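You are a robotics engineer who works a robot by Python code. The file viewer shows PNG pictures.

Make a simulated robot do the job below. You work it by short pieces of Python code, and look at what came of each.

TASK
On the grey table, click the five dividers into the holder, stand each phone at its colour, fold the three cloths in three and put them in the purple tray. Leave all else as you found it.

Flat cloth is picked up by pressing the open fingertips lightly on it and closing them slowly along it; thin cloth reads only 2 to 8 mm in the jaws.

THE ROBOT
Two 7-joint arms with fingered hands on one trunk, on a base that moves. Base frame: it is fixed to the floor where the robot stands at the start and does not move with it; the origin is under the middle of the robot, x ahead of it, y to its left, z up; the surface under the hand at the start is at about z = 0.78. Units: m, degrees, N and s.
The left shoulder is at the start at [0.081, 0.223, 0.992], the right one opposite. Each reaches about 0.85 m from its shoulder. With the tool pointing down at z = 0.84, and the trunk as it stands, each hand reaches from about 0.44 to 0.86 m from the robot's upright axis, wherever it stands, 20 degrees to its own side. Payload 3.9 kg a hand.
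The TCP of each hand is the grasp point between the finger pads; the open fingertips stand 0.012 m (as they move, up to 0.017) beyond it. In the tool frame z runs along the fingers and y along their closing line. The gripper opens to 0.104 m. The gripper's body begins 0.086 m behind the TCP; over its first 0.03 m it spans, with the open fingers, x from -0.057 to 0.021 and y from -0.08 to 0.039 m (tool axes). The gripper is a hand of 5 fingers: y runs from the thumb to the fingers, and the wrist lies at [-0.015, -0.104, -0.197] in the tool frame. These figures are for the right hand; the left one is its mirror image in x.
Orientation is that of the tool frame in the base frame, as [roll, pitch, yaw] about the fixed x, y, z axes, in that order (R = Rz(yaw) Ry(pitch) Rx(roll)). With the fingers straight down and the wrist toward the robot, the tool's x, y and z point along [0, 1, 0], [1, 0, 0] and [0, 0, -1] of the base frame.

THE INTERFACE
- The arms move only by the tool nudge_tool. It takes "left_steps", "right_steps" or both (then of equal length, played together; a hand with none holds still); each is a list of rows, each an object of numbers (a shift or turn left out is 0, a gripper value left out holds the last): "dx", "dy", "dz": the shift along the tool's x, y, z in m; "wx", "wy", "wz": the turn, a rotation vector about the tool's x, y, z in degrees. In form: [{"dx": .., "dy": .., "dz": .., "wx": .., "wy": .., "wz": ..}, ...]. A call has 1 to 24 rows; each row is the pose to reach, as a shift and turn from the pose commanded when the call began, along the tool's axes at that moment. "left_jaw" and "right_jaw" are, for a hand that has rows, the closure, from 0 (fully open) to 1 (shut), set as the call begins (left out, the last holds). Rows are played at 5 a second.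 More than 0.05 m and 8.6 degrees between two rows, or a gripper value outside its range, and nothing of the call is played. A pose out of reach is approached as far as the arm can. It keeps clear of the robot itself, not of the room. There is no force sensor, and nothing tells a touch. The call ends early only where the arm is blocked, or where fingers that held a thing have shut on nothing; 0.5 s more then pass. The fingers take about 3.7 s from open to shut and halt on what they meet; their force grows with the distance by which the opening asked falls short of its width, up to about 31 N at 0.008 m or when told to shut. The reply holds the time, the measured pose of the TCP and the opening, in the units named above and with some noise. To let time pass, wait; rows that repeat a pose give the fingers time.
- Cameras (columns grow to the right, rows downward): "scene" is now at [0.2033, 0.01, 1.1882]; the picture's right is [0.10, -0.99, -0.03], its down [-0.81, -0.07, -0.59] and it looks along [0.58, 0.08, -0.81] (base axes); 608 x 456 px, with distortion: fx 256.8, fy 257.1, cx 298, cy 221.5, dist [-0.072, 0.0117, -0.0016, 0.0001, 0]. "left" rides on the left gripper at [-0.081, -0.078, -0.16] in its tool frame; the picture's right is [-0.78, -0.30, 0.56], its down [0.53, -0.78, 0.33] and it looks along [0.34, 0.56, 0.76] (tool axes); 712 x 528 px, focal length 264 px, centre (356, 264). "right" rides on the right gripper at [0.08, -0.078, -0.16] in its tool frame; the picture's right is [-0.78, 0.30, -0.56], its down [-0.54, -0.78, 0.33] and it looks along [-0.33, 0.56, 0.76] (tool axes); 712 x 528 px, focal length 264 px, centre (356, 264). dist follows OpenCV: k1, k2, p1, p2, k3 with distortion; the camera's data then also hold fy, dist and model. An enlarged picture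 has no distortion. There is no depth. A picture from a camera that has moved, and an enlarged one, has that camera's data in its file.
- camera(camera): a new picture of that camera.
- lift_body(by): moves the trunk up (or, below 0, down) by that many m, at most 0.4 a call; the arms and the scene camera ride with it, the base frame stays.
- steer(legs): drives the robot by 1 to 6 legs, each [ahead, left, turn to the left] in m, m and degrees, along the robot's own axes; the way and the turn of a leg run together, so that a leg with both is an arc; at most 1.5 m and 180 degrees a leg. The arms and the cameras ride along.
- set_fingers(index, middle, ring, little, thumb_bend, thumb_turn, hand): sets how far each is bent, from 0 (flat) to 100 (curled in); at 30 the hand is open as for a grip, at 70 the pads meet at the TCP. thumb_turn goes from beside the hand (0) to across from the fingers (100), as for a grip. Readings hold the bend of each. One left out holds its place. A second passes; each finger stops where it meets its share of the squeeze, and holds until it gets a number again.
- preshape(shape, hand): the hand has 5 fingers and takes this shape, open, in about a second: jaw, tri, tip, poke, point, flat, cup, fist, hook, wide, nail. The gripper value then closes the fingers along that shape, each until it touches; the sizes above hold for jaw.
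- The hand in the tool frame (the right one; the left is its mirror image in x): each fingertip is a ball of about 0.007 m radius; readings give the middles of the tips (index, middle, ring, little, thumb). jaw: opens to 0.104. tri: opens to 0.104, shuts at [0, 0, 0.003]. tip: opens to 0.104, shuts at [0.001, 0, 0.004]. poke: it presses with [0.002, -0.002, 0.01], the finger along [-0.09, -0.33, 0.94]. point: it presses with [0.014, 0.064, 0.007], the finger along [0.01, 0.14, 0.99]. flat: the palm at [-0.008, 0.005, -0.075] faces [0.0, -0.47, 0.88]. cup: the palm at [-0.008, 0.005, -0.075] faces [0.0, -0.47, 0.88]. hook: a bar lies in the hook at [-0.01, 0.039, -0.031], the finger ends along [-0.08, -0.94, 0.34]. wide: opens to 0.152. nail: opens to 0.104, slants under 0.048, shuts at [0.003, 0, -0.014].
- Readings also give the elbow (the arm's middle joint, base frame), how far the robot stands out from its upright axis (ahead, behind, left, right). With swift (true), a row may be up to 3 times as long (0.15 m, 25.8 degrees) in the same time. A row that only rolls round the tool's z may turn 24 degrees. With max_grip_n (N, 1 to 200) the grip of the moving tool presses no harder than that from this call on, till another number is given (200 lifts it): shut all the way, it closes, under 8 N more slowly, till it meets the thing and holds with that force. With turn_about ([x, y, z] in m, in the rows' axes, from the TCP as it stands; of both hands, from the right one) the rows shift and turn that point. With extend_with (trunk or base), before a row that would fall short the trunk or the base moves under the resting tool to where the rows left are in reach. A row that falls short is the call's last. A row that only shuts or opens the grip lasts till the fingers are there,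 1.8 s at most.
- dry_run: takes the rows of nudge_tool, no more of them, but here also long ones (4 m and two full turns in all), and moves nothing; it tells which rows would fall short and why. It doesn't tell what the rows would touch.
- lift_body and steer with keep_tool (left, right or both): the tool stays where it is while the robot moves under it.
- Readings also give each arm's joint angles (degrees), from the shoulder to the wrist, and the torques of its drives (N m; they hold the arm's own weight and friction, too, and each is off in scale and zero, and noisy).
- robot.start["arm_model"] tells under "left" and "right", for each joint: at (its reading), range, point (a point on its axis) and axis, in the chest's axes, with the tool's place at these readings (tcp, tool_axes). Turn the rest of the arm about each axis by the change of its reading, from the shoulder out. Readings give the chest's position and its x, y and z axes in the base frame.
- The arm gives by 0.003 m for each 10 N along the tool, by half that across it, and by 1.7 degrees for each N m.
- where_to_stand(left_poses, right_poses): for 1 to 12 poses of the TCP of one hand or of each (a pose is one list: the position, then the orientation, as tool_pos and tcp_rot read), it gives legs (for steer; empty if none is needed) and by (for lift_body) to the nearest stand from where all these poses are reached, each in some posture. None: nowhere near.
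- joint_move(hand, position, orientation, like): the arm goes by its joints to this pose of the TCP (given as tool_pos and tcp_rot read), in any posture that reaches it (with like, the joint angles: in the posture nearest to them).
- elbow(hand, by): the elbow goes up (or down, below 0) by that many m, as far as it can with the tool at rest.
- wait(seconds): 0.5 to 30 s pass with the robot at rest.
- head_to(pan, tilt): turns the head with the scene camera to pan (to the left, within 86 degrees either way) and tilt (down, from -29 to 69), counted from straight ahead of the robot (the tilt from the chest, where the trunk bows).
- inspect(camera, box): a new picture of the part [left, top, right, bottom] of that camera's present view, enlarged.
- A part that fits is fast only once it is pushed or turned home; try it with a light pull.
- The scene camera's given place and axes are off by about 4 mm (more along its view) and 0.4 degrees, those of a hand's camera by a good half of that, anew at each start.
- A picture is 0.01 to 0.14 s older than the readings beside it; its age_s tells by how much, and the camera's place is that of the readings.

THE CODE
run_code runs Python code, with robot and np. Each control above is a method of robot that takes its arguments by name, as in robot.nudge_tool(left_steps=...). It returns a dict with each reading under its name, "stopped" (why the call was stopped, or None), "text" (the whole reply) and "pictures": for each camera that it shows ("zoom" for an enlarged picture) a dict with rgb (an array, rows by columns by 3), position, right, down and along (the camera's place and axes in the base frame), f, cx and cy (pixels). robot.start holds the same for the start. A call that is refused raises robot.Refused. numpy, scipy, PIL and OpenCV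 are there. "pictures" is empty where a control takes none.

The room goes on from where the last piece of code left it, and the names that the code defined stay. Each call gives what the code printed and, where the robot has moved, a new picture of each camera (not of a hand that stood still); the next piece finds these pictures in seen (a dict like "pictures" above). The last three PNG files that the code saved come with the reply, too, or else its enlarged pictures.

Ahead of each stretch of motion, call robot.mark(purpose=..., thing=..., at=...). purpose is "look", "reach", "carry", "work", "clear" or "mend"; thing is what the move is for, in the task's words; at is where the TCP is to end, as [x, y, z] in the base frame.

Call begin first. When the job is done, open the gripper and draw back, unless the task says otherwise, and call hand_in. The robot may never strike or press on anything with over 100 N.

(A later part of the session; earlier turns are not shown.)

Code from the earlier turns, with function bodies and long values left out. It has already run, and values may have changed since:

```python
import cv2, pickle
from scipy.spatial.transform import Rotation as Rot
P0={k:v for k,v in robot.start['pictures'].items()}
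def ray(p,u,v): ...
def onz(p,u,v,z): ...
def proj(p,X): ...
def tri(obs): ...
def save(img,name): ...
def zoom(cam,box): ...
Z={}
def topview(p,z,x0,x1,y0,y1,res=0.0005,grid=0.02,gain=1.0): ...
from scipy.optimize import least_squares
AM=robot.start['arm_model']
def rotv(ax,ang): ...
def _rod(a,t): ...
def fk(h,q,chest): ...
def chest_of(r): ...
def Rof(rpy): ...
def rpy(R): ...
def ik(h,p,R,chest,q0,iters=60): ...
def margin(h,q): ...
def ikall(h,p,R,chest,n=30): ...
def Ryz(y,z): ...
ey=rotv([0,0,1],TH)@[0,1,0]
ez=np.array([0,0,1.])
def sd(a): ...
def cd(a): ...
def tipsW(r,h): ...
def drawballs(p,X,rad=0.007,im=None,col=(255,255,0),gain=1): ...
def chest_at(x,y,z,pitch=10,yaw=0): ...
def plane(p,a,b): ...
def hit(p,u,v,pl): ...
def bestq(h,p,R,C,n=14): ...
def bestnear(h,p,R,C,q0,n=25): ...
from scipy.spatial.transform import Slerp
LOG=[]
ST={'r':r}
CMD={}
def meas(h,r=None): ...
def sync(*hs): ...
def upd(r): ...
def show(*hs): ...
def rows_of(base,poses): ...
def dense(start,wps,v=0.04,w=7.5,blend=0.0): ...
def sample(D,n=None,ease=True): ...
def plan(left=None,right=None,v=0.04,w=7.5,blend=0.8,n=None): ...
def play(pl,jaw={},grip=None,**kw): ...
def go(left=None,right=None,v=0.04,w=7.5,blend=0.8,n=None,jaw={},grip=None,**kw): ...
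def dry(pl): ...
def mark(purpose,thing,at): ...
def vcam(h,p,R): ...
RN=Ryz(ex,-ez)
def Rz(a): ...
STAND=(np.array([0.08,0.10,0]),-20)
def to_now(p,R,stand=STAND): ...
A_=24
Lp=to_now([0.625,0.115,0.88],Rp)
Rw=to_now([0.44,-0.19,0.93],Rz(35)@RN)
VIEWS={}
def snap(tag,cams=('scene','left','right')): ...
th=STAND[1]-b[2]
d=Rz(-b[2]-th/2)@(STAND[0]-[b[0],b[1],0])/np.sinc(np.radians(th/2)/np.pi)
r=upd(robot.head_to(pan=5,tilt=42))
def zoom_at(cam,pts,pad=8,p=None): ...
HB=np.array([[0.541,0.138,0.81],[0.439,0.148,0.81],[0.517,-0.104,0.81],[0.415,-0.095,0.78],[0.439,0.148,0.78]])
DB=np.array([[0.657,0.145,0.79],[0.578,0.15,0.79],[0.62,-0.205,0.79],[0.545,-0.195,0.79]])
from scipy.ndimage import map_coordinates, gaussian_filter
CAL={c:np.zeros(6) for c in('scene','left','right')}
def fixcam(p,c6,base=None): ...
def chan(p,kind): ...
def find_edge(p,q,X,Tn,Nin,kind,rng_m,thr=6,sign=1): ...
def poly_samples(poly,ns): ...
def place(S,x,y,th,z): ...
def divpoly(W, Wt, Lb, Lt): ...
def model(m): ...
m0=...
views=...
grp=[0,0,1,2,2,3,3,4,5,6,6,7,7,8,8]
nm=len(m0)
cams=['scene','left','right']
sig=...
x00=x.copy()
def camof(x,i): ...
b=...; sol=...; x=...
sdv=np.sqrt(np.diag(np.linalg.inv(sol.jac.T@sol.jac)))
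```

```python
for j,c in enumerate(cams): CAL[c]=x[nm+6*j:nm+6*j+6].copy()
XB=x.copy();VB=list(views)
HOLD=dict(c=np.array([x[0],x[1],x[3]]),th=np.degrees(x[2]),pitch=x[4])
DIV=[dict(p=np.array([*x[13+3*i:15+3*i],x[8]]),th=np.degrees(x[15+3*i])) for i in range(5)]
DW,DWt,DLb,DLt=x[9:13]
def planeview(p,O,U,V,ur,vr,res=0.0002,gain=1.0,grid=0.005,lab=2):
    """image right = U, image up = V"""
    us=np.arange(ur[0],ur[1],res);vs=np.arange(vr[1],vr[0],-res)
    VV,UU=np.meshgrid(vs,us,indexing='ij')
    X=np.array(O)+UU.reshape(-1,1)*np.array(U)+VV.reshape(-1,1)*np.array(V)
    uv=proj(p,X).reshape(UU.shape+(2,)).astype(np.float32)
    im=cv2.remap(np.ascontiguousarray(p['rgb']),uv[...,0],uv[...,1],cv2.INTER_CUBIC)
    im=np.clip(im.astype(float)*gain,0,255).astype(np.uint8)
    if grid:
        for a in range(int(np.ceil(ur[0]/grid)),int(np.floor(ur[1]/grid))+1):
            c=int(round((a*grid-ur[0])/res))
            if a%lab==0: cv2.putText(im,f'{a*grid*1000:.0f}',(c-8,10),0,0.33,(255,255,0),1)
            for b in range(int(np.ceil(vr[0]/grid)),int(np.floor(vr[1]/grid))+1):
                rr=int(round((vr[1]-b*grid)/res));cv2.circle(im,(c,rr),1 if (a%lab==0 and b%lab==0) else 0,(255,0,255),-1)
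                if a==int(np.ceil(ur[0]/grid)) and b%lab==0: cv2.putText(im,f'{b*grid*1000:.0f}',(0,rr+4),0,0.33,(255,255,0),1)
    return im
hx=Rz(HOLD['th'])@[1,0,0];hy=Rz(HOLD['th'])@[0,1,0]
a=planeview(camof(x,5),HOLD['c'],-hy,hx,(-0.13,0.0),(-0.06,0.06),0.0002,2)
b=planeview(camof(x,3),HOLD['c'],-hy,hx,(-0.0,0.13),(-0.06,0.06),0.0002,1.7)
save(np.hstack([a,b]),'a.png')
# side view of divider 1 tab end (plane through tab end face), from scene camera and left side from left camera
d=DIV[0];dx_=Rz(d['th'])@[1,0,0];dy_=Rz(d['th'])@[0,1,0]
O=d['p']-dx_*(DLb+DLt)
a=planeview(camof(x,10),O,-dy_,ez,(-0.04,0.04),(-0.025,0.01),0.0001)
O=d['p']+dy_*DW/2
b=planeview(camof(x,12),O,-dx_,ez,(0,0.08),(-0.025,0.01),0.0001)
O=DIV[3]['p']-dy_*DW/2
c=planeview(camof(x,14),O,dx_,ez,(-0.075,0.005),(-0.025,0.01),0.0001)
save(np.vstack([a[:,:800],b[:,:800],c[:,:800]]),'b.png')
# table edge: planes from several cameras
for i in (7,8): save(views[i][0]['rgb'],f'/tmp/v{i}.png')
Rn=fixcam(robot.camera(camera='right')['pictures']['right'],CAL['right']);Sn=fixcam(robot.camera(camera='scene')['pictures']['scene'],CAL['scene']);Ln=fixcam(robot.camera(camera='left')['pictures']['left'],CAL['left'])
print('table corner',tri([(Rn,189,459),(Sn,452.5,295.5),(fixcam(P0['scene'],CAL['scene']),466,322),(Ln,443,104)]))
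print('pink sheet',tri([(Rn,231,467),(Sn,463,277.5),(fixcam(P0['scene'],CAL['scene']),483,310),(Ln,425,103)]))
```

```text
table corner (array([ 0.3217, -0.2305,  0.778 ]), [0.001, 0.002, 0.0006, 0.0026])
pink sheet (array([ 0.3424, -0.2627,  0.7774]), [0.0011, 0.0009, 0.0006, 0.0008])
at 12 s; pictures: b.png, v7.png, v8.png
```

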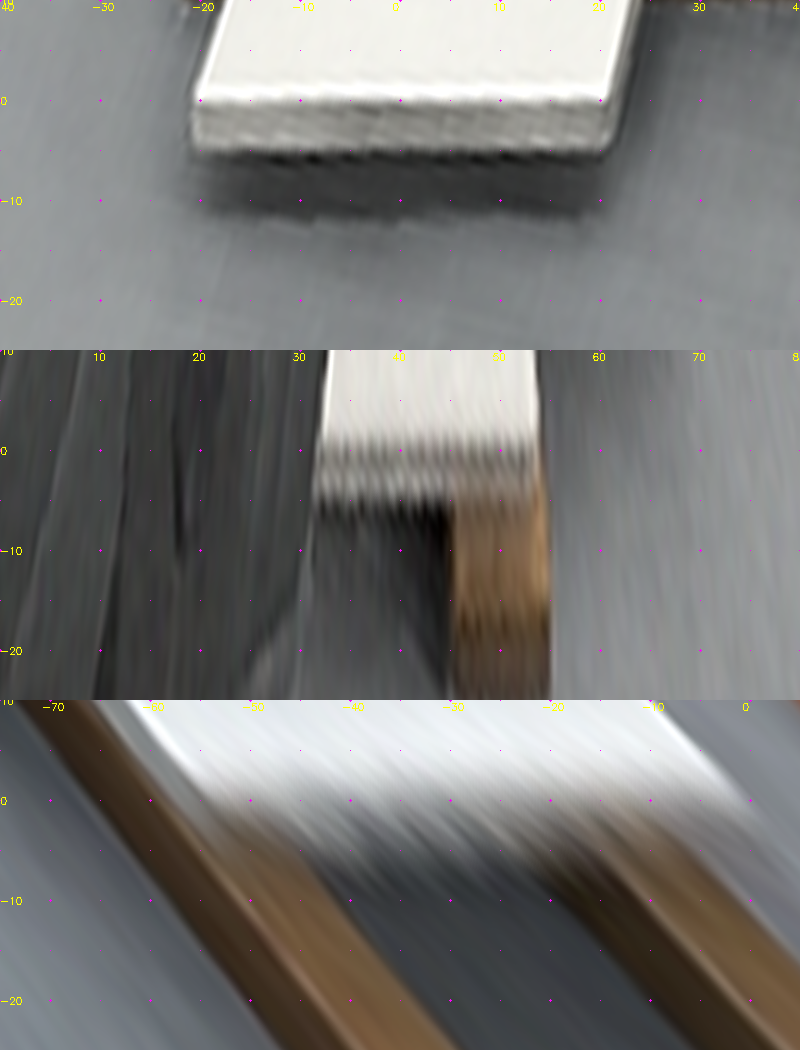

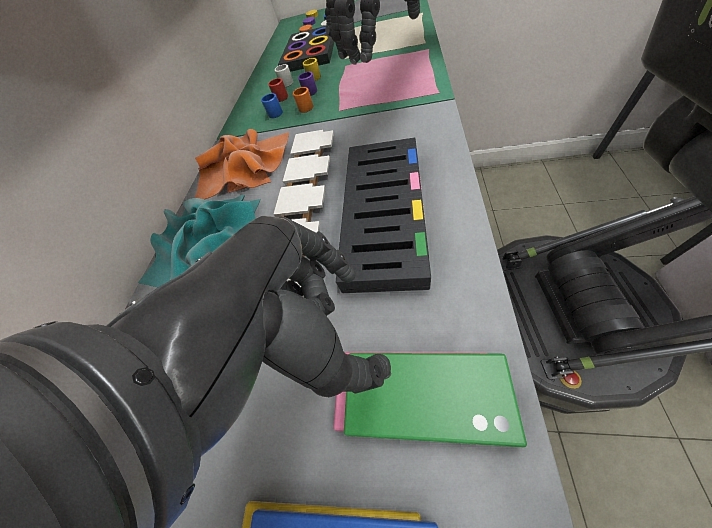

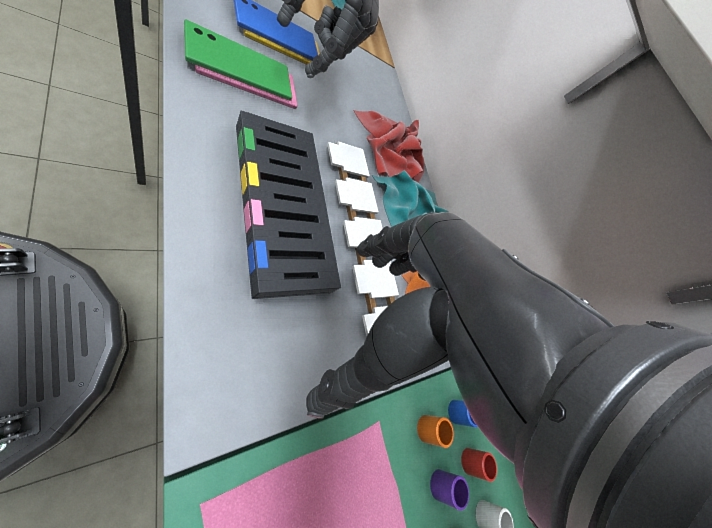

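View /workdir/runs/start0/a.png

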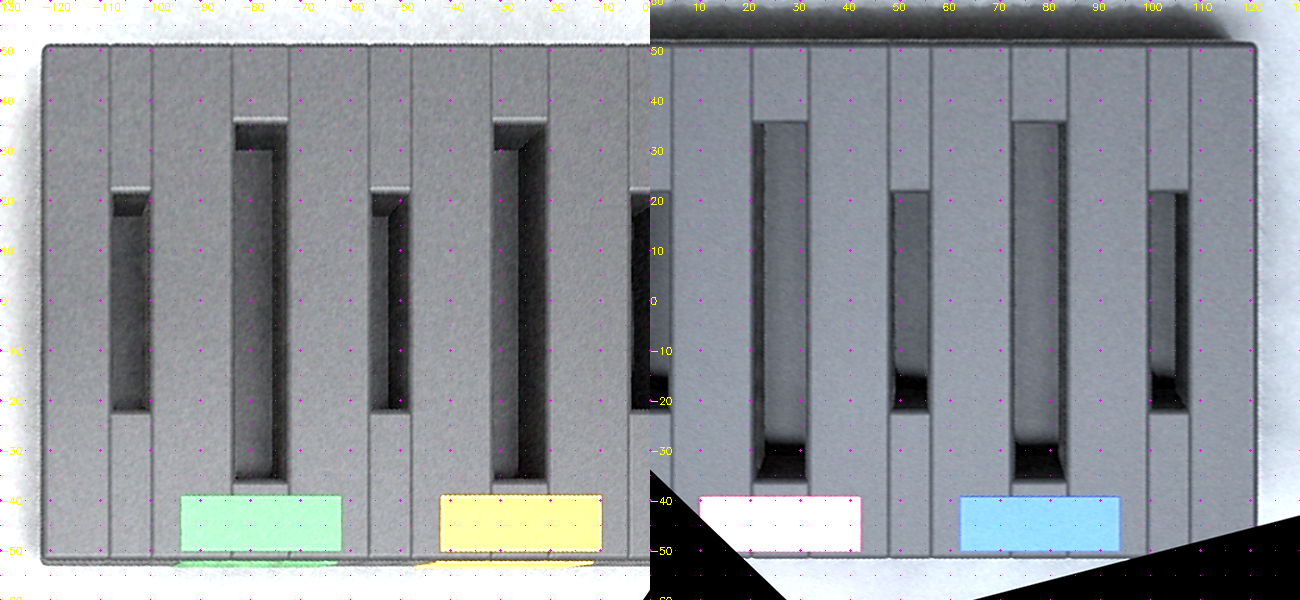

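```python
def cam(c): return fixcam(robot.camera(camera=c)['pictures'][c],CAL[c])
def zc(c,pts,pad=8):
    return fixcam(zoom_at(c,np.atleast_2d(pts),pad,cam(c)),CAL[c])
def box(c,r): return np.array([np.array(c)+r*np.array([i,j,k]) for i in(-1,1) for j in(-1,1) for k in(-1,1)])
TIPZ=0.0033;GD=0.027
def divpick(i,shift=0.002):
    d=DIV[i];Q=Rz(d['th']);dx_,dy_=Q[:,0],Q[:,1]
    R=Ryz(-dy_,-cd(A_)*ez-sd(A_)*dx_)
    g=d['p']-GD*dx_-0.0025*ez
    return g+shift*dy_-TIPZ*R[:,2],R
p,R=divpick(0)
mark('reach','first divider',p)
go(left=[(p+[0,0,0.014],R)],v=0.02)
show('left');print(tipsW(ST['r'],'left'))
for c,n in(('left','a'),('scene','b'),('right','c')):
    z=zc(c,box(p+[0,0,0.005],0.035),4);save(drawballs(z,tipsW(ST['r'],'left')[[0,4]],gain=1.2),n+'.png')
```

```text
left t 13.6 pos [0.6251 0.1153 0.8113] err_mm [-0.4 -0.1 -0. ] rot_err [-0.  -0.1  0.1] w 0.0602 q [86.3, 49.7, -62.8, 83.8, 117.7, -87.4, -33.7] bend [46.0, 93.0, 95.0, 96.0, 48.0, 100.0]
[[0.6198 0.0774 0.8076]
 [0.6523 0.1168 0.8503]
 [0.6706 0.118  0.8524]
 [0.6847 0.1187 0.8534]
 [0.6278 0.154  0.8088]]
at 14 s; pictures: scene, left, a.png, b.png, c.png
```

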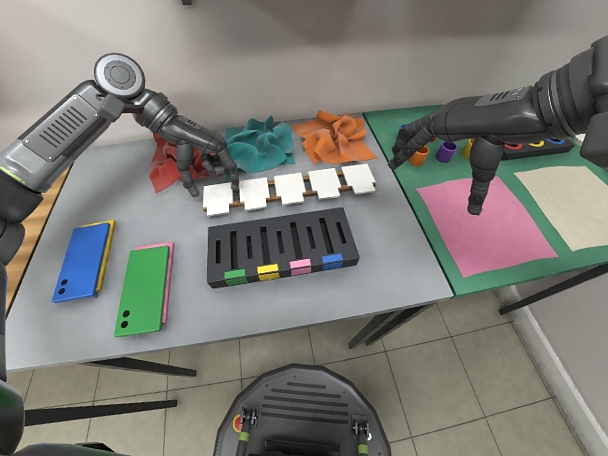

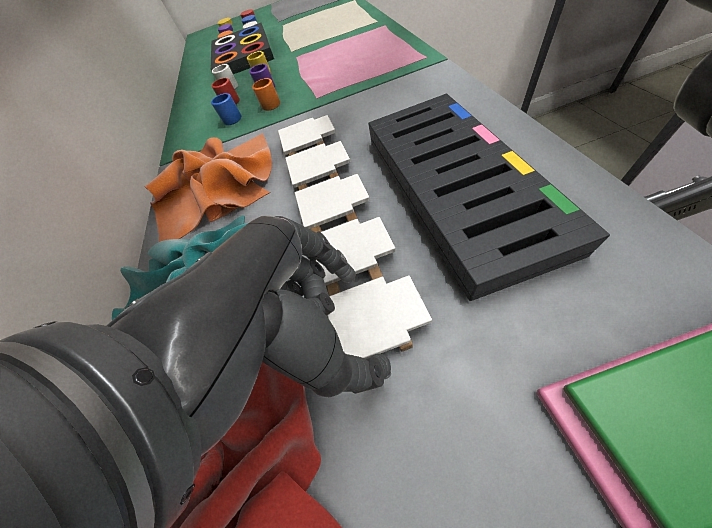

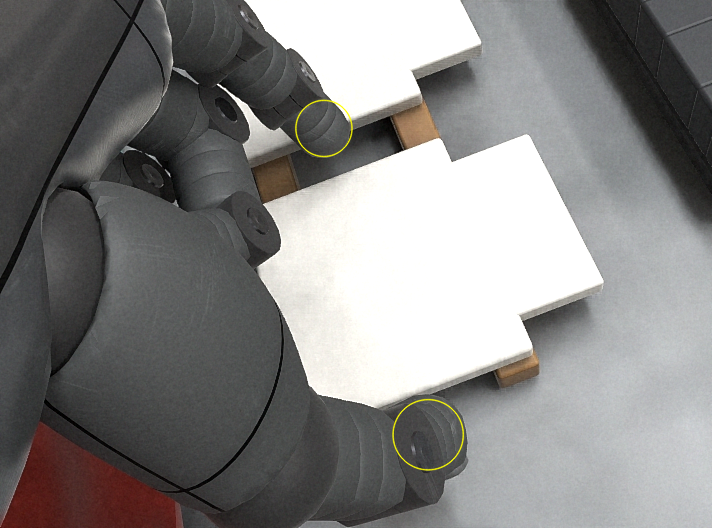

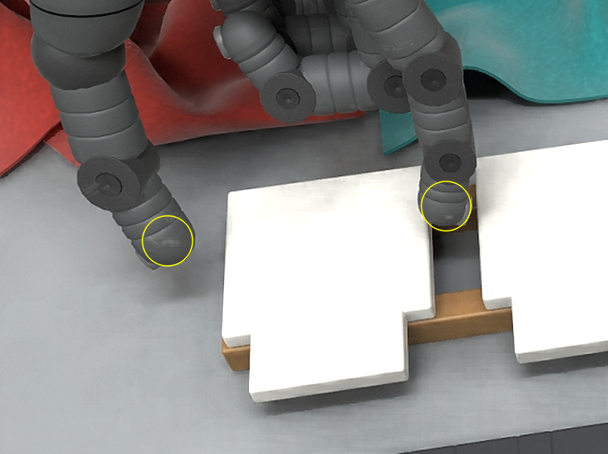

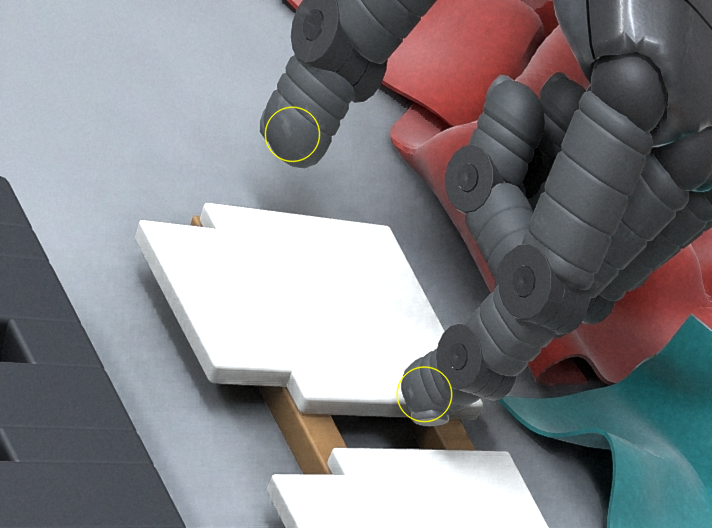

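```python
go(left=[(p,R)],v=0.007)
show('left')
def hold(h,n=2,jaw=None,grip=None):
    return play({h:[CMD[h]]*n},{} if jaw is None else {h:jaw},grip)
p2,_=divpick(0,0.0003)
play({'left':[(p2,R)]*3},{'left':1.0},grip=15)
show('left');print(ST['r']['left_fingertips'],tipsW(ST['r'],'left')[[0,4]])
for c,n in(('left','a'),('scene','b'),('right','c')):
    z=zc(c,box(p+[0,0,0.005],0.035),4);save(drawballs(z,tipsW(ST['r'],'left')[[0,4]],gain=1.1),n+'.png')
```

```text
left t 14.6 pos [0.626  0.1156 0.7974] err_mm [0.5 0.2 0.1] rot_err [-0.  -0.1  0.1] w 0.0602 q [84.9, 49.6, -62.9, 83.4, 117.0, -86.6, -35.0] bend [46.0, 93.0, 95.0, 96.0, 48.0, 100.0]
left t 15.6 pos [0.6253 0.1136 0.7973] err_mm [-0.  -0.2 -0. ] rot_err [-0.  -0.1  0.1] w 0.0518 q [84.8, 49.4, -62.9, 83.6, 116.9, -86.4, -34.8] bend [50.0, 95.0, 98.0, 98.0, 50.0, 100.0]
[[-0.0001, 0.033, 0.0041], [0.0091, -0.0042, -0.0505], [0.0244, -0.007, -0.0589], [0.0358, -0.0085, -0.065], [0.0003, -0.034, 0.0033]] [[0.6204 0.0809 0.7936]
 [0.6275 0.1475 0.7942]]
at 16 s; pictures: scene, left, a.png, b.png, c.png
```

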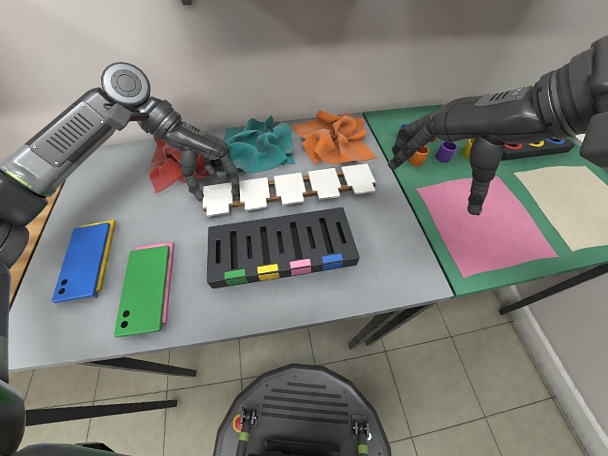

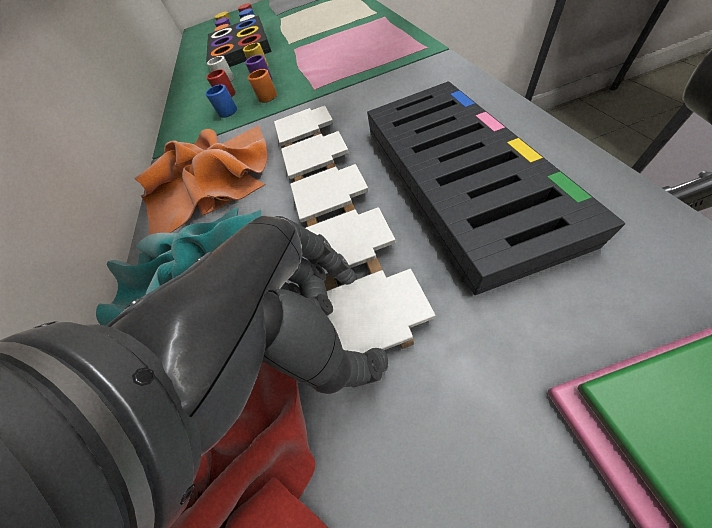

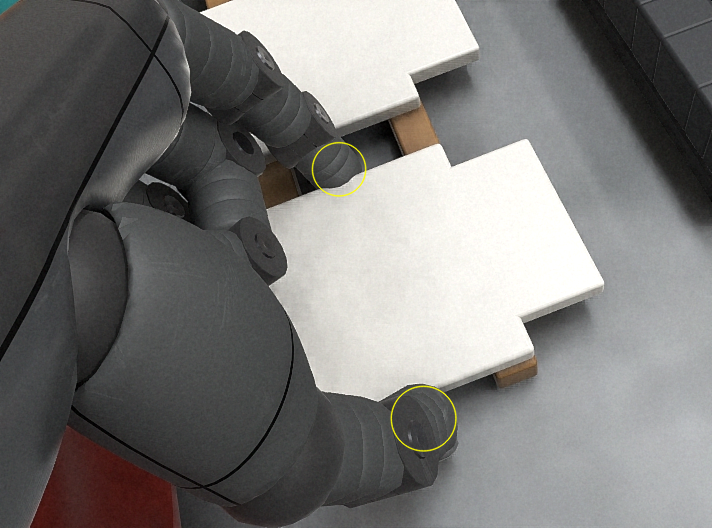

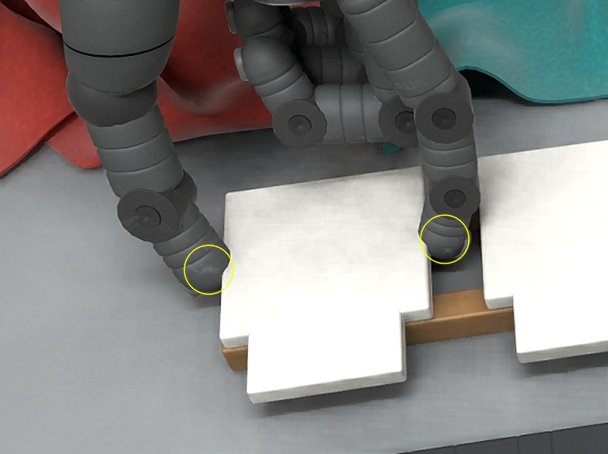

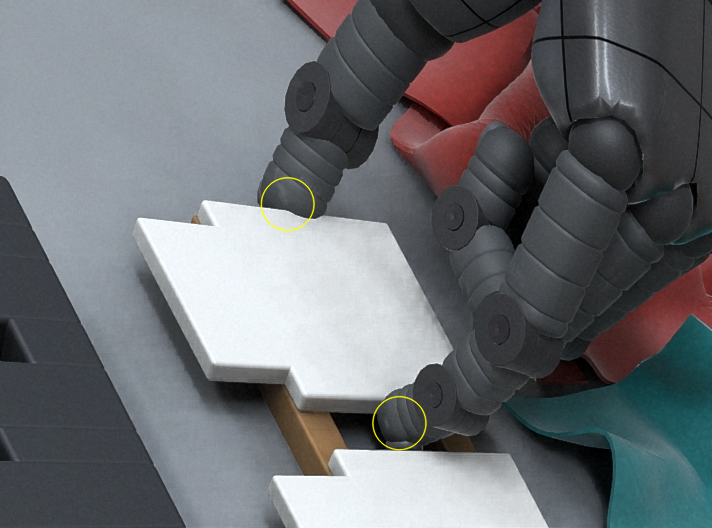

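```python
def inhand(h,po,Ro):
    p,R=CMD[h];return R.T@(po-p),R.T@Ro
def tcp_for(G,po,Ro):
    R=Ro@G[1].T;return po-R@G[0],R
def obj_at(G,pose): return pose[0]+pose[1]@G[0],pose[1]@G[1]
def divobj(i):
    d=DIV[i];Q=Rz(d['th']);return d['p']-(DLb+DLt)*Q[:,0]-0.0025*ez,Q
def holdaxes():
    Q=Rz(HOLD['th']);return Q[:,0],Q[:,1]
def dslot(k,h=0):
    hx,hy=holdaxes();return HOLD['c']+(2-k)*HOLD['pitch']*hy+h*ez,np.stack([ez,hx,hy],1)
G=inhand('left',*divobj(0))
hov=tcp_for(G,*dslot(4,0.012))
p,R=CMD['left']
mid=(0.55*p+0.45*hov[0]);mid[2]=0.895
Rm=Slerp([0,1],Rot.from_matrix([R,hov[1]]))(0.55).as_matrix()
pl=plan(left=[(p+[0,0,0.035],R),(mid,Rm),(hov[0]+[0,0,0.02],hov[1]),hov],v=0.025,w=7)
for P_ in pl['left']:
    o=obj_at(G,P_);print(P_[0],'tab',min((o[0]+s*0.021*o[1][:,1])[2] for s in(-1,1)).round(3),'cam',vcam('left',*P_)['position'])
dry(pl);
```

```text
[0.6253 0.1138 0.8085] tab 0.806 cam [0.624  0.1923 0.9876]
[0.6244 0.1126 0.826 ] tab 0.822 cam [0.6223 0.1928 1.0043]
[0.6191 0.106  0.8379] tab 0.831 cam [0.6134 0.196  1.0114]
[0.6116 0.0968 0.8445] tab 0.832 cam [0.6021 0.2003 1.0101]
[0.6042 0.0875 0.8511] tab 0.834 cam [0.5923 0.2042 1.0076]
[0.5968 0.0783 0.8577] tab 0.836 cam [0.584  0.2074 1.004 ]
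[0.5893 0.0691 0.8642] tab 0.838 cam [0.5772 0.2099 0.9994]
[0.5819 0.0598 0.8708] tab 0.84 cam [0.5719 0.2113 0.9941]
[0.5744 0.0506 0.8774] tab 0.842 cam [0.568  0.2116 0.9882]
[0.567  0.0413 0.884 ] tab 0.845 cam [0.5656 0.2106 0.9819]
[0.5595 0.0321 0.8906] tab 0.848 cam [0.5645 0.2082 0.9753]
[0.5506 0.021  0.8944] tab 0.849 cam [0.5633 0.2026 0.966 ]
[0.5398 0.0076 0.8945] tab 0.847 cam [0.5612 0.1929 0.9531]
[ 0.5286 -0.0062  0.8941] tab 0.845 cam [0.5599 0.1812 0.9401]
[ 0.5175 -0.02    0.8937] tab 0.843 cam [0.5594 0.1679 0.9276]
[ 0.5064 -0.0338  0.8933] tab 0.842 cam [0.5597 0.153  0.9159]
[ 0.4953 -0.0476  0.8929] tab 0.842 cam [0.5605 0.1363 0.905 ]
[ 0.4842 -0.0614  0.8925] tab 0.842 cam [0.5617 0.1181 0.8952]
[ 0.4735 -0.0747  0.8912] tab 0.842 cam [0.563  0.0991 0.8858]
[ 0.4688 -0.0805  0.8816] tab 0.833 cam [0.5636 0.0904 0.8731]
[ 0.4681 -0.0814  0.872 ] tab 0.823 cam [0.5637 0.089  0.8631]
dry 21 rows: every row is in reach
left fingertips at the last pose, as now bent (base frame): [[0.435, -0.082, 0.87], [0.476, -0.039, 0.901], [0.479, -0.038, 0.918], [0.48, -0.038, 0.931], [0.502, -0.088, 0.87]]
at 16 s; pictures: scene
```

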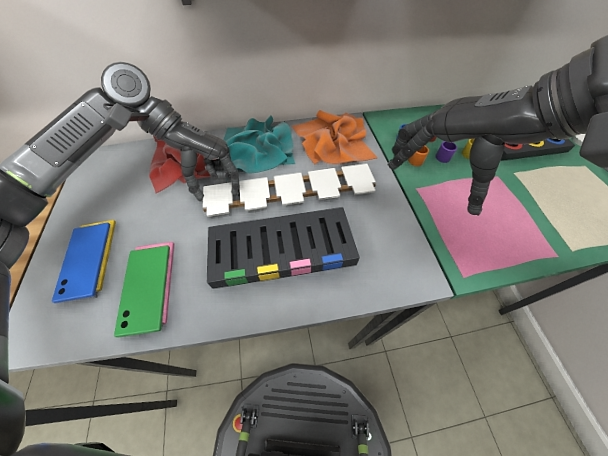

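```python
mark('carry','first divider',tcp_for(G,*dslot(4,-0.0204))[0])
play(pl)
show('left');print(ST['r']['left_fingertips'])
def divlines(po,Ro,t=0.005):
    pts=[(DLb+DLt+x,y) for x,y in divpoly(DW,DWt,DLb,DLt)];L=[]
    for s in(-1,1):
        P=[po+Ro@[x,y,s*t/2] for x,y in pts];L+=list(zip(P,P[1:]+P[:1]))
    return L
def slotlines(k,ln=0.0445,wd=0.0083):
    hx,hy=holdaxes();c=HOLD['c']+(2-k)*HOLD['pitch']*hy
    P=[c+a*ln/2*hx+b*wd/2*hy for a,b in((1,1),(-1,1),(-1,-1),(1,-1))];return list(zip(P,P[1:]+P[:1]))
def drawl(p,L,im=None,col=(255,0,0),gain=1.0):
    if im is None: im=np.clip(p['rgb'].astype(float)*gain,0,255).astype(np.uint8).copy()
    for a,b in L:
        u=np.clip(proj(p,[a,b])*16,-1e6,1e6).astype(int);cv2.line(im,tuple(u[0].tolist()),tuple(u[1].tolist()),col,1,cv2.LINE_AA,4)
    return im
o=obj_at(G,meas('left'));ZZ={}
for c,n in(('left','a'),('scene','b'),('right','c')):
    z=ZZ[c]=zc(c,box(o[0]+[0,0,0.025],0.04),4);save(drawl(z,divlines(*o)+slotlines(4)),n+'.png')
```

```text
STOPPED: stopped in row 19 (left hand): the arm was blocked; the commanded pose is now the measured one
t: 20.5
left_tool_pos: [0.4965, -0.0466, 0.8982]
left_tcp_rot: [165.4, -54.5, -72.8]
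left_gripper_width: 0.0514
left_shape: tip
left_bend: [50.0, 100.0, 100.0, 100.0, 51.0, 100.0]
left_fingertips: [[-0.0016, 0.0332, 0.0034], [0.0088, -0.0036, -0.0584], [0.0245, -0.0048, -0.0664], [0.0371, -0.0048, -0.07], [0.0003, -0.034, 0.0033]]
left_joint angles: [74.0, 38.3, -46.4, 108.6, 124.6, -71.1, -108.9]
left_joint torques: [9.52, 1.47, 8.55, 0.73, 0.86, 0.85, 0.25]
left_elbow: [0.523, 0.377, 0.869]
right_tool_pos: [0.4388, -0.1911, 0.9323]
right_tcp_rot: [179.9, 0.3, 119.3]
right_gripper_width: 0.10
left t 20.5 pos [ 0.4965 -0.0466  0.8982] err_mm [0. 0. 0.] rot_err [0. 0. 0.] w 0.0514 q [74.0, 38.3, -46.4, 108.6, 124.6, -71.1, -108.9] bend [50.0, 100.0, 100.0, 100.0, 51.0, 100.0]
[[-0.0016, 0.0332, 0.0034], [0.0088, -0.0036, -0.0584], [0.0245, -0.0048, -0.0664], [0.0371, -0.0048, -0.07], [0.0003, -0.034, 0.0033]]
at 21 s; pictures: scene, left, a.png, b.png, c.png
```

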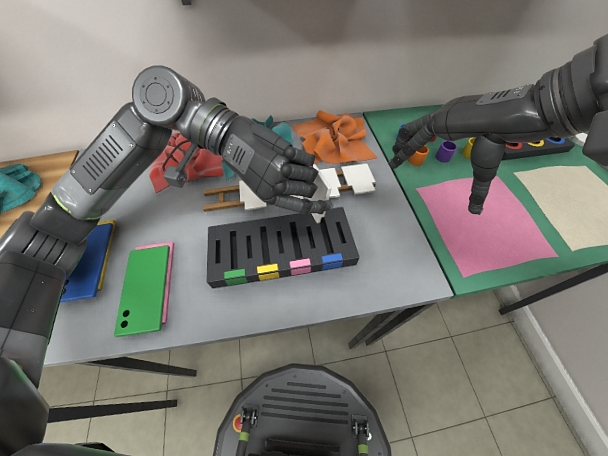

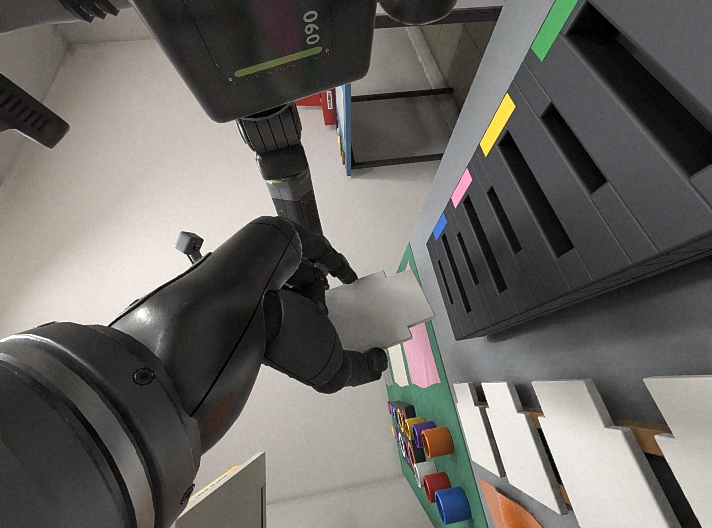

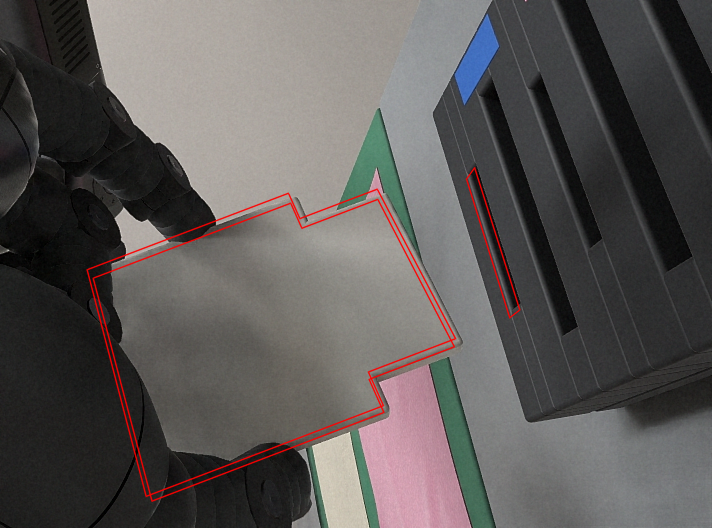

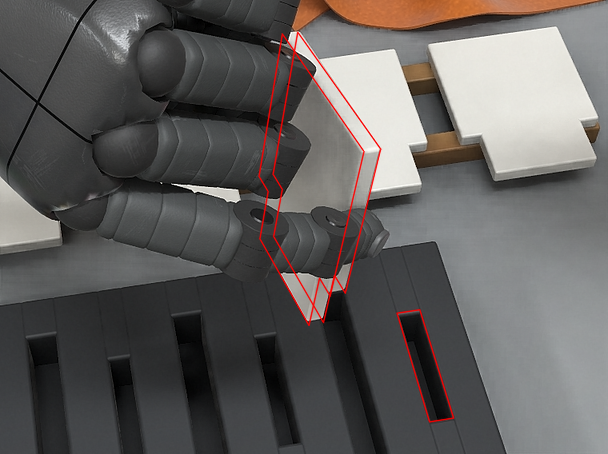

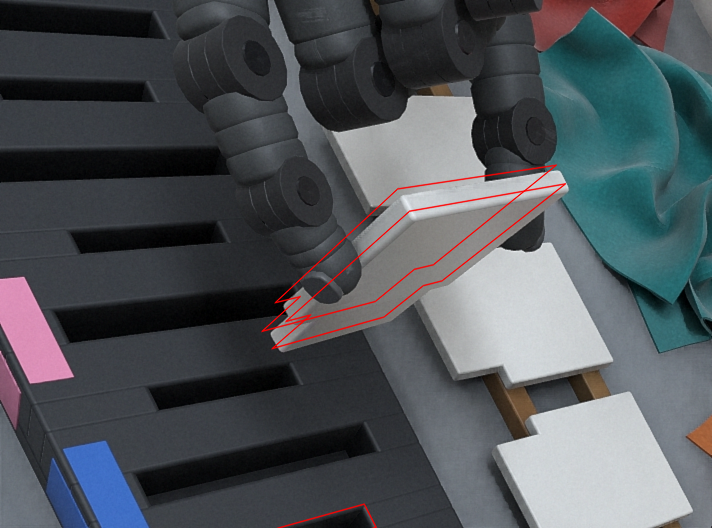

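```python
print([ (l['t'],l['left_elbow']) for l in LOG if 'left_elbow' in l])
mark('mend','left elbow clear of the phones',meas('left')[0])
r=upd(robot.elbow(hand='left',by=0.17))
show('left');print(r['left_elbow'],r['chest position'])
Sn2=cam('scene')
save(np.hstack([topview(Sn,0.80,0.35,0.7,0.15,0.5,0.0007,0.05),topview(Sn2,0.80,0.35,0.7,0.15,0.5,0.0007,0.05)]),'a.png')
```

```text
[(2.4, [0.269, 0.487, 1.046]), (8.5, [0.308, 0.458, 0.962]), (10.4, [0.529, 0.42, 0.962]), (11.9, [0.529, 0.42, 0.962]), (13.6, [0.521, 0.427, 0.931]), (14.6, [0.52, 0.427, 0.925]), (15.6, [0.52, 0.426, 0.925]), (20.5, [0.523, 0.377, 0.869])]
left t 22.3 pos [ 0.4967 -0.0464  0.8981] err_mm [ 0.2  0.2 -0.1] rot_err [-0.   0.1  0. ] w 0.0509 q [116.3, 47.4, -102.4, 108.6, 163.8, -50.4, -140.7] bend [50.0, 100.0, 100.0, 100.0, 52.0, 100.0]
[0.531, 0.412, 1.036] [0.123, 0.0822, 1.0013]
at 22 s; pictures: scene, a.png
```

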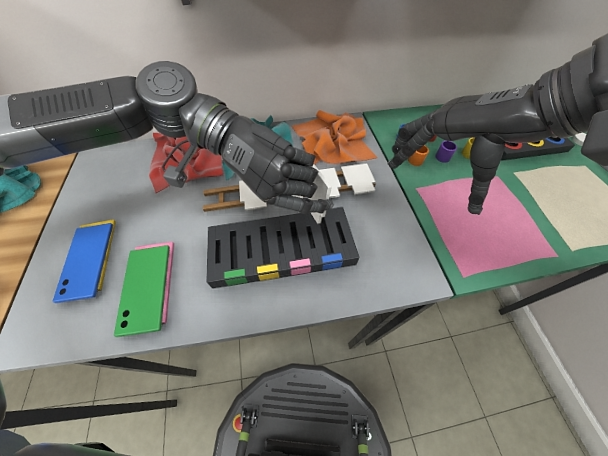

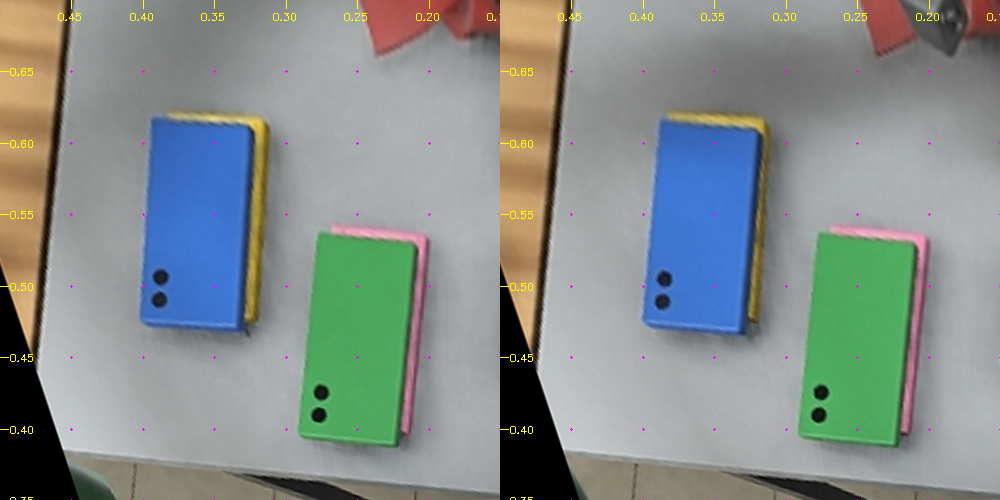

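```python
def track(h,poses,C,q0,k=0.0,W=None):
    q=np.array(q0,float);out=[];rg=np.array(AM[h]['range']);off=None
    for p,R in poses:
        if k: 
            mid=rg.mean(1);q=q+k*(mid-q)*(100/(rg[:,1]-rg[:,0]))**2
        q,ok=ik(h,p,R,C,q);out.append((q.copy(),fk(h,q,C)[2][3],ok))
    return out
C=chest_of(ST['r'])
q0=[84.8,49.4,-62.9,83.6,116.9,-86.4,-34.8]
for k in (0,0.05,0.2):
    o=track('left',pl['left'],C,q0,k);print(k,[round(e[2],3) for q,e,ok in o][::2],np.round(o[16][0]))
def selfmotion(h,p,R,C,q0,n=40):
    out=[]
    for sg in(1,-1):
        q,ok=ik(h,p,R,C,q0);last=None
        if not ok: return []
        for i in range(n):
            pp,RR,pts,axs=fk(h,q,C);J=np.r_[np.cross(axs,pp-pts).T,axs.T];nv=np.linalg.svd(J)[2][-1]
            if last is None: nv*=sg*np.sign(nv[2])
            elif nv@last<0: nv=-nv
            last=nv;out.append((round(pts[3][2],3),round(margin(h,q)),np.round(q).astype(int).tolist()))
            q2,ok=ik(h,p,R,C,q+nv*12)
            if not ok or abs(q2-q).max()<2: break
            q=q2
    return sorted(out)
for dz in(0,0.1):
  C2=(C[0]+[0,0,dz],C[1])
  for k in(4,0):
    print('dz',dz,'slot',k)
    for row in selfmotion('left',*tcp_for(G,*dslot(k,-0.0204)),C2,ST['r']['left_joint angles'],14)[::2]: print('  ',row)
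```

```text
0 [np.float64(0.929), np.float64(0.936), np.float64(0.931), np.float64(0.924), np.float64(0.916), np.float64(0.906), np.float64(0.891), np.float64(0.873), np.float64(0.855), np.float64(0.838), np.float64(0.826)] [  71.   36.  -43.  108.  123.  -74. -108.]
0.05 [np.float64(0.928), np.float64(0.935), np.float64(0.928), np.float64(0.92), np.float64(0.911), np.float64(0.9), np.float64(0.884), np.float64(0.865), np.float64(0.847), np.float64(0.831), np.float64(0.819)] [  70.   35.  -41.  108.  121.  -75. -107.]
0.2 [np.float64(0.927), np.float64(0.93), np.float64(0.921), np.float64(0.91), np.float64(0.899), np.float64(0.887), np.float64(0.87), np.float64(0.851), np.float64(0.834), np.float64(0.82), np.float64(0.809)] [  67.   33.  -37.  108.  118.  -78. -106.]
dz 0 slot 4
   (np.float64(0.726), 7, [47, 1, -12, 106, 93, -108, -120])
   (np.float64(0.745), 21, [51, 14, -24, 106, 102, -94, -122])
   (np.float64(0.781), 33, [57, 24, -36, 106, 111, -82, -126])
   (np.float64(0.826), 38, [66, 33, -50, 106, 121, -71, -132])
   (np.float64(0.874), 33, [76, 38, -64, 106, 131, -62, -139])
   (np.float64(0.92), 22, [87, 41, -79, 106, 142, -55, -147])
   (np.float64(0.964), 10, [98, 42, -93, 106, 154, -51, -156])
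   (np.float64(0.986), 4, [104, 41, -100, 106, 160, -49, -161])
dz 0 slot 0
   (np.float64(0.756), 7, [35, 37, 0, 113, 126, -108, -129])
   (np.float64(0.806), 19, [37, 51, -11, 113, 132, -96, -139])
   (np.float64(0.859), 24, [43, 62, -25, 113, 139, -87, -148])
   (np.float64(0.903), 17, [54, 69, -41, 113, 145, -82, -155])
   (np.float64(0.934), 12, [68, 73, -59, 113, 150, -78, -160])
   (np.float64(0.958), 7, [83, 75, -76, 113, 154, -76, -165])
   (np.float64(0.98), 3, [98, 75, -94, 113, 157, -74, -169])
   (np.float64(0.991), 1, [106, 75, -103, 113, 159, -74, -171])
dz 0.1 slot 4
   (np.float64(0.796), 7, [36, 2, -13, 100, 86, -108, -138])
   (np.float64(0.812), 20, [40, 14, -25, 100, 96, -95, -138])
   (np.float64(0.843), 32, [47, 24, -38, 100, 106, -82, -140])
   (np.float64(0.883), 27, [55, 31, -52, 100, 116, -71, -145])
   (np.float64(0.926), 21, [65, 36, -66, 100, 126, -62, -151])
   (np.float64(0.969), 14, [76, 39, -81, 100, 138, -55, -158])
   (np.float64(1.01), 5, [87, 39, -95, 100, 150, -50, -167])
   (np.float64(1.03), 0, [92, 39, -102, 100, 156, -48, -172])
dz 0.1 slot 0
   (np.float64(0.814), 0, [25, 29, 3, 107, 111, -115, -144])
   (np.float64(0.85), 12, [25, 40, -7, 107, 118, -103, -149])
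   (np.float64(0.899), 16, [29, 52, -20, 107, 126, -92, -156])
   (np.float64(0.945), 9, [38, 61, -35, 107, 133, -84, -163])
   (np.float64(0.982), 3, [50, 67, -52, 107, 140, -78, -169])
   (np.float64(0.998), 0, [57, 68, -61, 107, 143, -76, -172])
at 22 s; pictures: none, as the robot has not moved
```

```python
def check(pl,do_dry=False,zmin=0.9):
    good=True
    for h,P_ in pl.items():
        o=track(h,P_,chest_of(ST['r']),ST['r'][h+'_joint angles']);E=np.array([e for q,e,ok in o])
        print(h,len(P_),'rows; elbow z min %.3f'%E[:,2].min(),'end',E[-1],'margin min %.0f'%min(margin(h,q) for q,e,ok in o),'ok',all(ok for q,e,ok in o),'q',np.round(o[-1][0]))
        good&=E[:,2].min()>zmin and all(ok for q,e,ok in o)
    if do_dry: good&=dry(pl)['text'].startswith('every row')
    return good
pl=plan(left=[(hov[0]+[0,0,0.018],hov[1]),hov],v=0.02,w=6)
mark('carry','first divider',tcp_for(G,*dslot(4,-0.0204))[0])
if check(pl): play(pl)
show('left');print(ST['r']['left_fingertips'],ST['r']['left_elbow'])
def divviews(o,cs=('left','scene','right')):
    return {c:zc(c,box(o[0]+o[1][:,0]*0.03,0.04),4) for c in cs}
o=obj_at(G,meas('left'));ZZ=divviews(o)
for c,n in(('left','a'),('scene','b'),('right','c')): save(drawl(ZZ[c],divlines(*o)+slotlines(4)),n+'.png')
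```

```text
left 6 rows; elbow z min 1.002 end [0.546  0.3792 1.0022] margin min 0 ok True q [ 107.   42.  -98.  107.  161.  -50. -158.]
left t 24.1 pos [ 0.4685 -0.0816  0.8717] err_mm [ 0.4 -0.2 -0.3] rot_err [-0.1  0.   0.1] w 0.051 q [97.1, 42.1, -85.4, 107.6, 149.6, -52.7, -148.3] bend [50.0, 100.0, 100.0, 100.0, 52.0, 100.0]
[[-0.0013, 0.0326, 0.0042], [0.0088, -0.0036, -0.0584], [0.0245, -0.0048, -0.0664], [0.0371, -0.0048, -0.07], [0.0009, -0.0336, 0.0032]] [0.544, 0.383, 0.962]
at 24 s; pictures: scene, left, a.png, b.png, c.png
```

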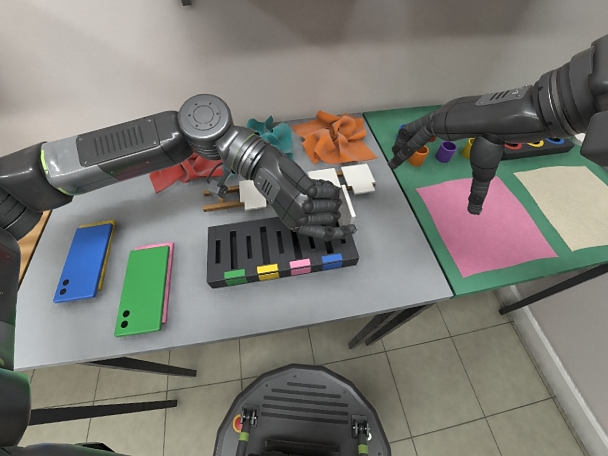

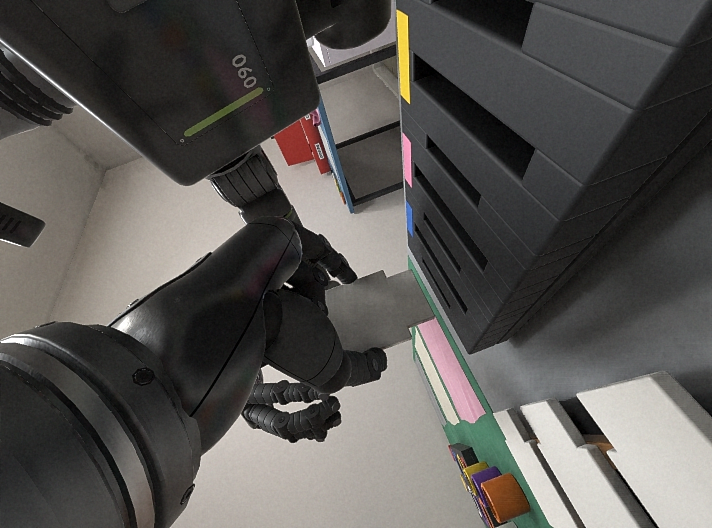

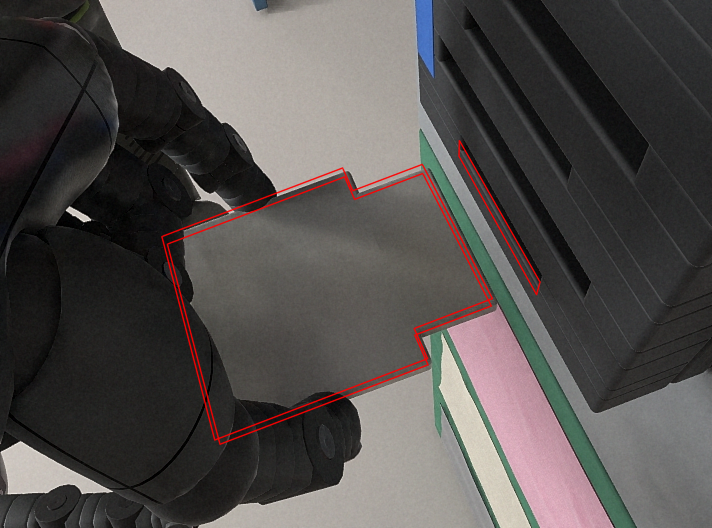

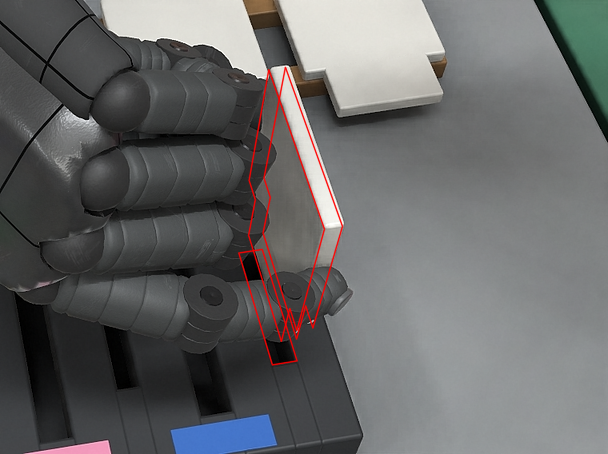

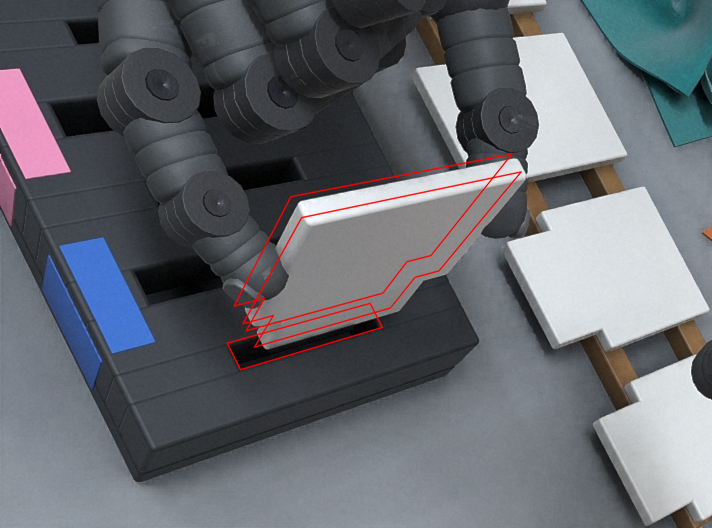

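```python
def cedge(p,X,Tn,Nin,rng_m,thr=4):
    """unsigned colour edge nearest/strongest along the normal"""
    uv=proj(p,X);t=proj(p,X+1e-4*Tn)-uv;t/=np.linalg.norm(t,axis=1)[:,None]+1e-12;n=np.stack([-t[:,1],t[:,0]],1)
    dep=(X-p['position'])@p['along'];rp=np.clip(rng_m*p['f']/np.maximum(dep,0.02),2.5,40)
    s=np.linspace(-1,1,61)[None]*rp[:,None];cache=p.setdefault('_c',{})
    if 'rgbs' not in cache: cache['rgbs']=[gaussian_filter(p['rgb'][...,k].astype(float),0.8) for k in range(3)]
    g=0
    for C in cache['rgbs']:
        pr=0
        for o in(-2,0,2): pr=pr+map_coordinates(C,[uv[:,1:]+s*n[:,1:]+o*t[:,1:],uv[:,:1]+s*n[:,:1]+o*t[:,:1]],order=1,mode='nearest')/3
        g=g+(np.gradient(pr,axis=1)/(s[:,1]-s[:,0])[:,None])**2
    g=np.sqrt(g/3);k=g.argmax(1);gm=g.max(1)
    W=np.clip(g-0.6*gm[:,None],0,None)*(abs(s-s[np.arange(len(k)),k][:,None])<2.5)
    so=(W*s).sum(1)/np.maximum(W.sum(1),1e-9);H,Wd=p['rgb'].shape[:2];e=uv+so[:,None]*n
    ok=(gm>thr)&(k>1)&(k<59)&(e[:,0]>3)&(e[:,0]<Wd-4)&(e[:,1]>3)&(e[:,1]<H-4)&(dep>0.03)
    return ok,e,n,dep
def silhouette(poly,t,po,Ro,campos,step=0.003,bev=0.0007):
    c=Ro.T@(campos-po);P=[];T_=[];N=[]
    for i in range(len(poly)):
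        a=np.r_[poly[i],0];b=np.r_[poly[(i+1)%len(poly)],0];L=np.linalg.norm(b-a);tt=(b-a)/L;no=np.array([tt[1],-tt[0],0])
        for u in np.arange(max(0.0025,bev*1.5),L-max(0.002,bev*1.5),step):
            X=a+u*tt;v=c-X;sv=np.sign(v@no);sz=np.sign(v[2])*(-sv)
            m=np.array([abs(v[2]),abs(v@no)]);m/=np.linalg.norm(m)
            X=X+no*(-bev+bev*m[0])+np.array([0,0,sz])*(t/2-bev+bev*m[1])
            P.append(X);T_.append(tt);N.append(-no)
    return np.array(P),np.array(T_),np.array(N)
def fitprism(views,poly,t,o,sp=0.002,sr=0.04,pivot=(0.047,0,0),ranges=(0.003,0.002,0.0012,0.0008),bev=0.0007,mask=None,verbose=True):
    pv=np.array(pivot);x=np.zeros(6);sg=np.r_[np.ones(3)*sp,np.ones(3)*sr]
    def pose(x):
        Rn=o[1]@Rot.from_rotvec(x[3:]).as_matrix();return o[0]+o[1]@(pv+x[:3])-Rn@pv,Rn
    for rg in ranges:
        po,Ro=pose(x);obs=[]
        for p in views:
            P,T_,N=silhouette(poly,t,po,Ro,p['position'],bev=bev);X=po+P@Ro.T
            ok,e,n,dep=cedge(p,X,T_@Ro.T,N@Ro.T,rg)
            if mask is not None: ok&=mask(p,X)
            obs.append((p,P[ok],e[ok],n[ok],dep[ok]))
        def raw(x):
            po,Ro=pose(x);return [((proj(p,po+P@Ro.T)-e)*n).sum(1)*dep/p['f'] if len(P) else np.zeros(0) for p,P,e,n,dep in obs]
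        sc=max(rg/5,0.00025)
        def res(x):
            R_=np.concatenate(raw(x))/sc;return np.r_[np.sign(R_)*np.sqrt(np.log1p(R_**2)),x/sg]
        x=least_squares(res,x,x_scale=sg).x
    if verbose: print(' fit',np.round(x[:3]*1e3,2),np.round(np.degrees(x[3:]),2),[(int((abs(r)<0.0003).sum()),len(r)) for r in raw(x)])
    return pose(x)
DPOLY=[(DLb+DLt+a,b) for a,b in divpoly(DW+0.0003,DWt+0.0003,DLb,DLt)]
def rel(o,k,ref=None):
    s=(ref or dslot)(k);print('  vs slot: up,ahead,left mm',np.round(s[1].T@(o[0]-s[0])*1e3,2),'rot deg',np.round(Rot.from_matrix(s[1].T@o[1]).as_rotvec(degrees=True),2))
for vs in (['left','scene','right'],['scene','right'],['left','right']):
    o2=fitprism([ZZ[c] for c in vs],DPOLY,0.005,o);rel(o2,4)
o2=fitprism(list(ZZ.values()),DPOLY,0.005,o)
save(np.hstack([drawl(ZZ[c],divlines(*o2)+slotlines(4)) for c in('left','right')]),'a.png');save(drawl(ZZ['scene'],divlines(*o2)+slotlines(4)),'b.png')
```

```text
fit [-1.55  0.51 -1.45] [-1.94  0.06 -0.6 ] [(53, 55), (20, 45), (27, 44)]
  vs slot: up,ahead,left mm [10.17  1.4  -1.7 ] rot deg [-1.88 -0.04 -0.6 ]
 fit [ 0.18  1.66 -1.4 ] [-0.31 -0.62 -0.61] [(33, 50), (61, 68)]
  vs slot: up,ahead,left mm [11.9   2.55 -2.19] rot deg [-0.26 -0.72 -0.61]
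 fit [-1.6  0.6 -1.3] [-2.15 -0.49 -0.34] [(48, 53), (33, 46)]
  vs slot: up,ahead,left mm [10.12  1.28 -1.99] rot deg [-2.09 -0.59 -0.35]
 fit [-1.55  0.51 -1.45] [-1.94  0.06 -0.6 ] [(53, 55), (20, 45), (27, 44)]
at 24 s; pictures: a.png, b.png
```

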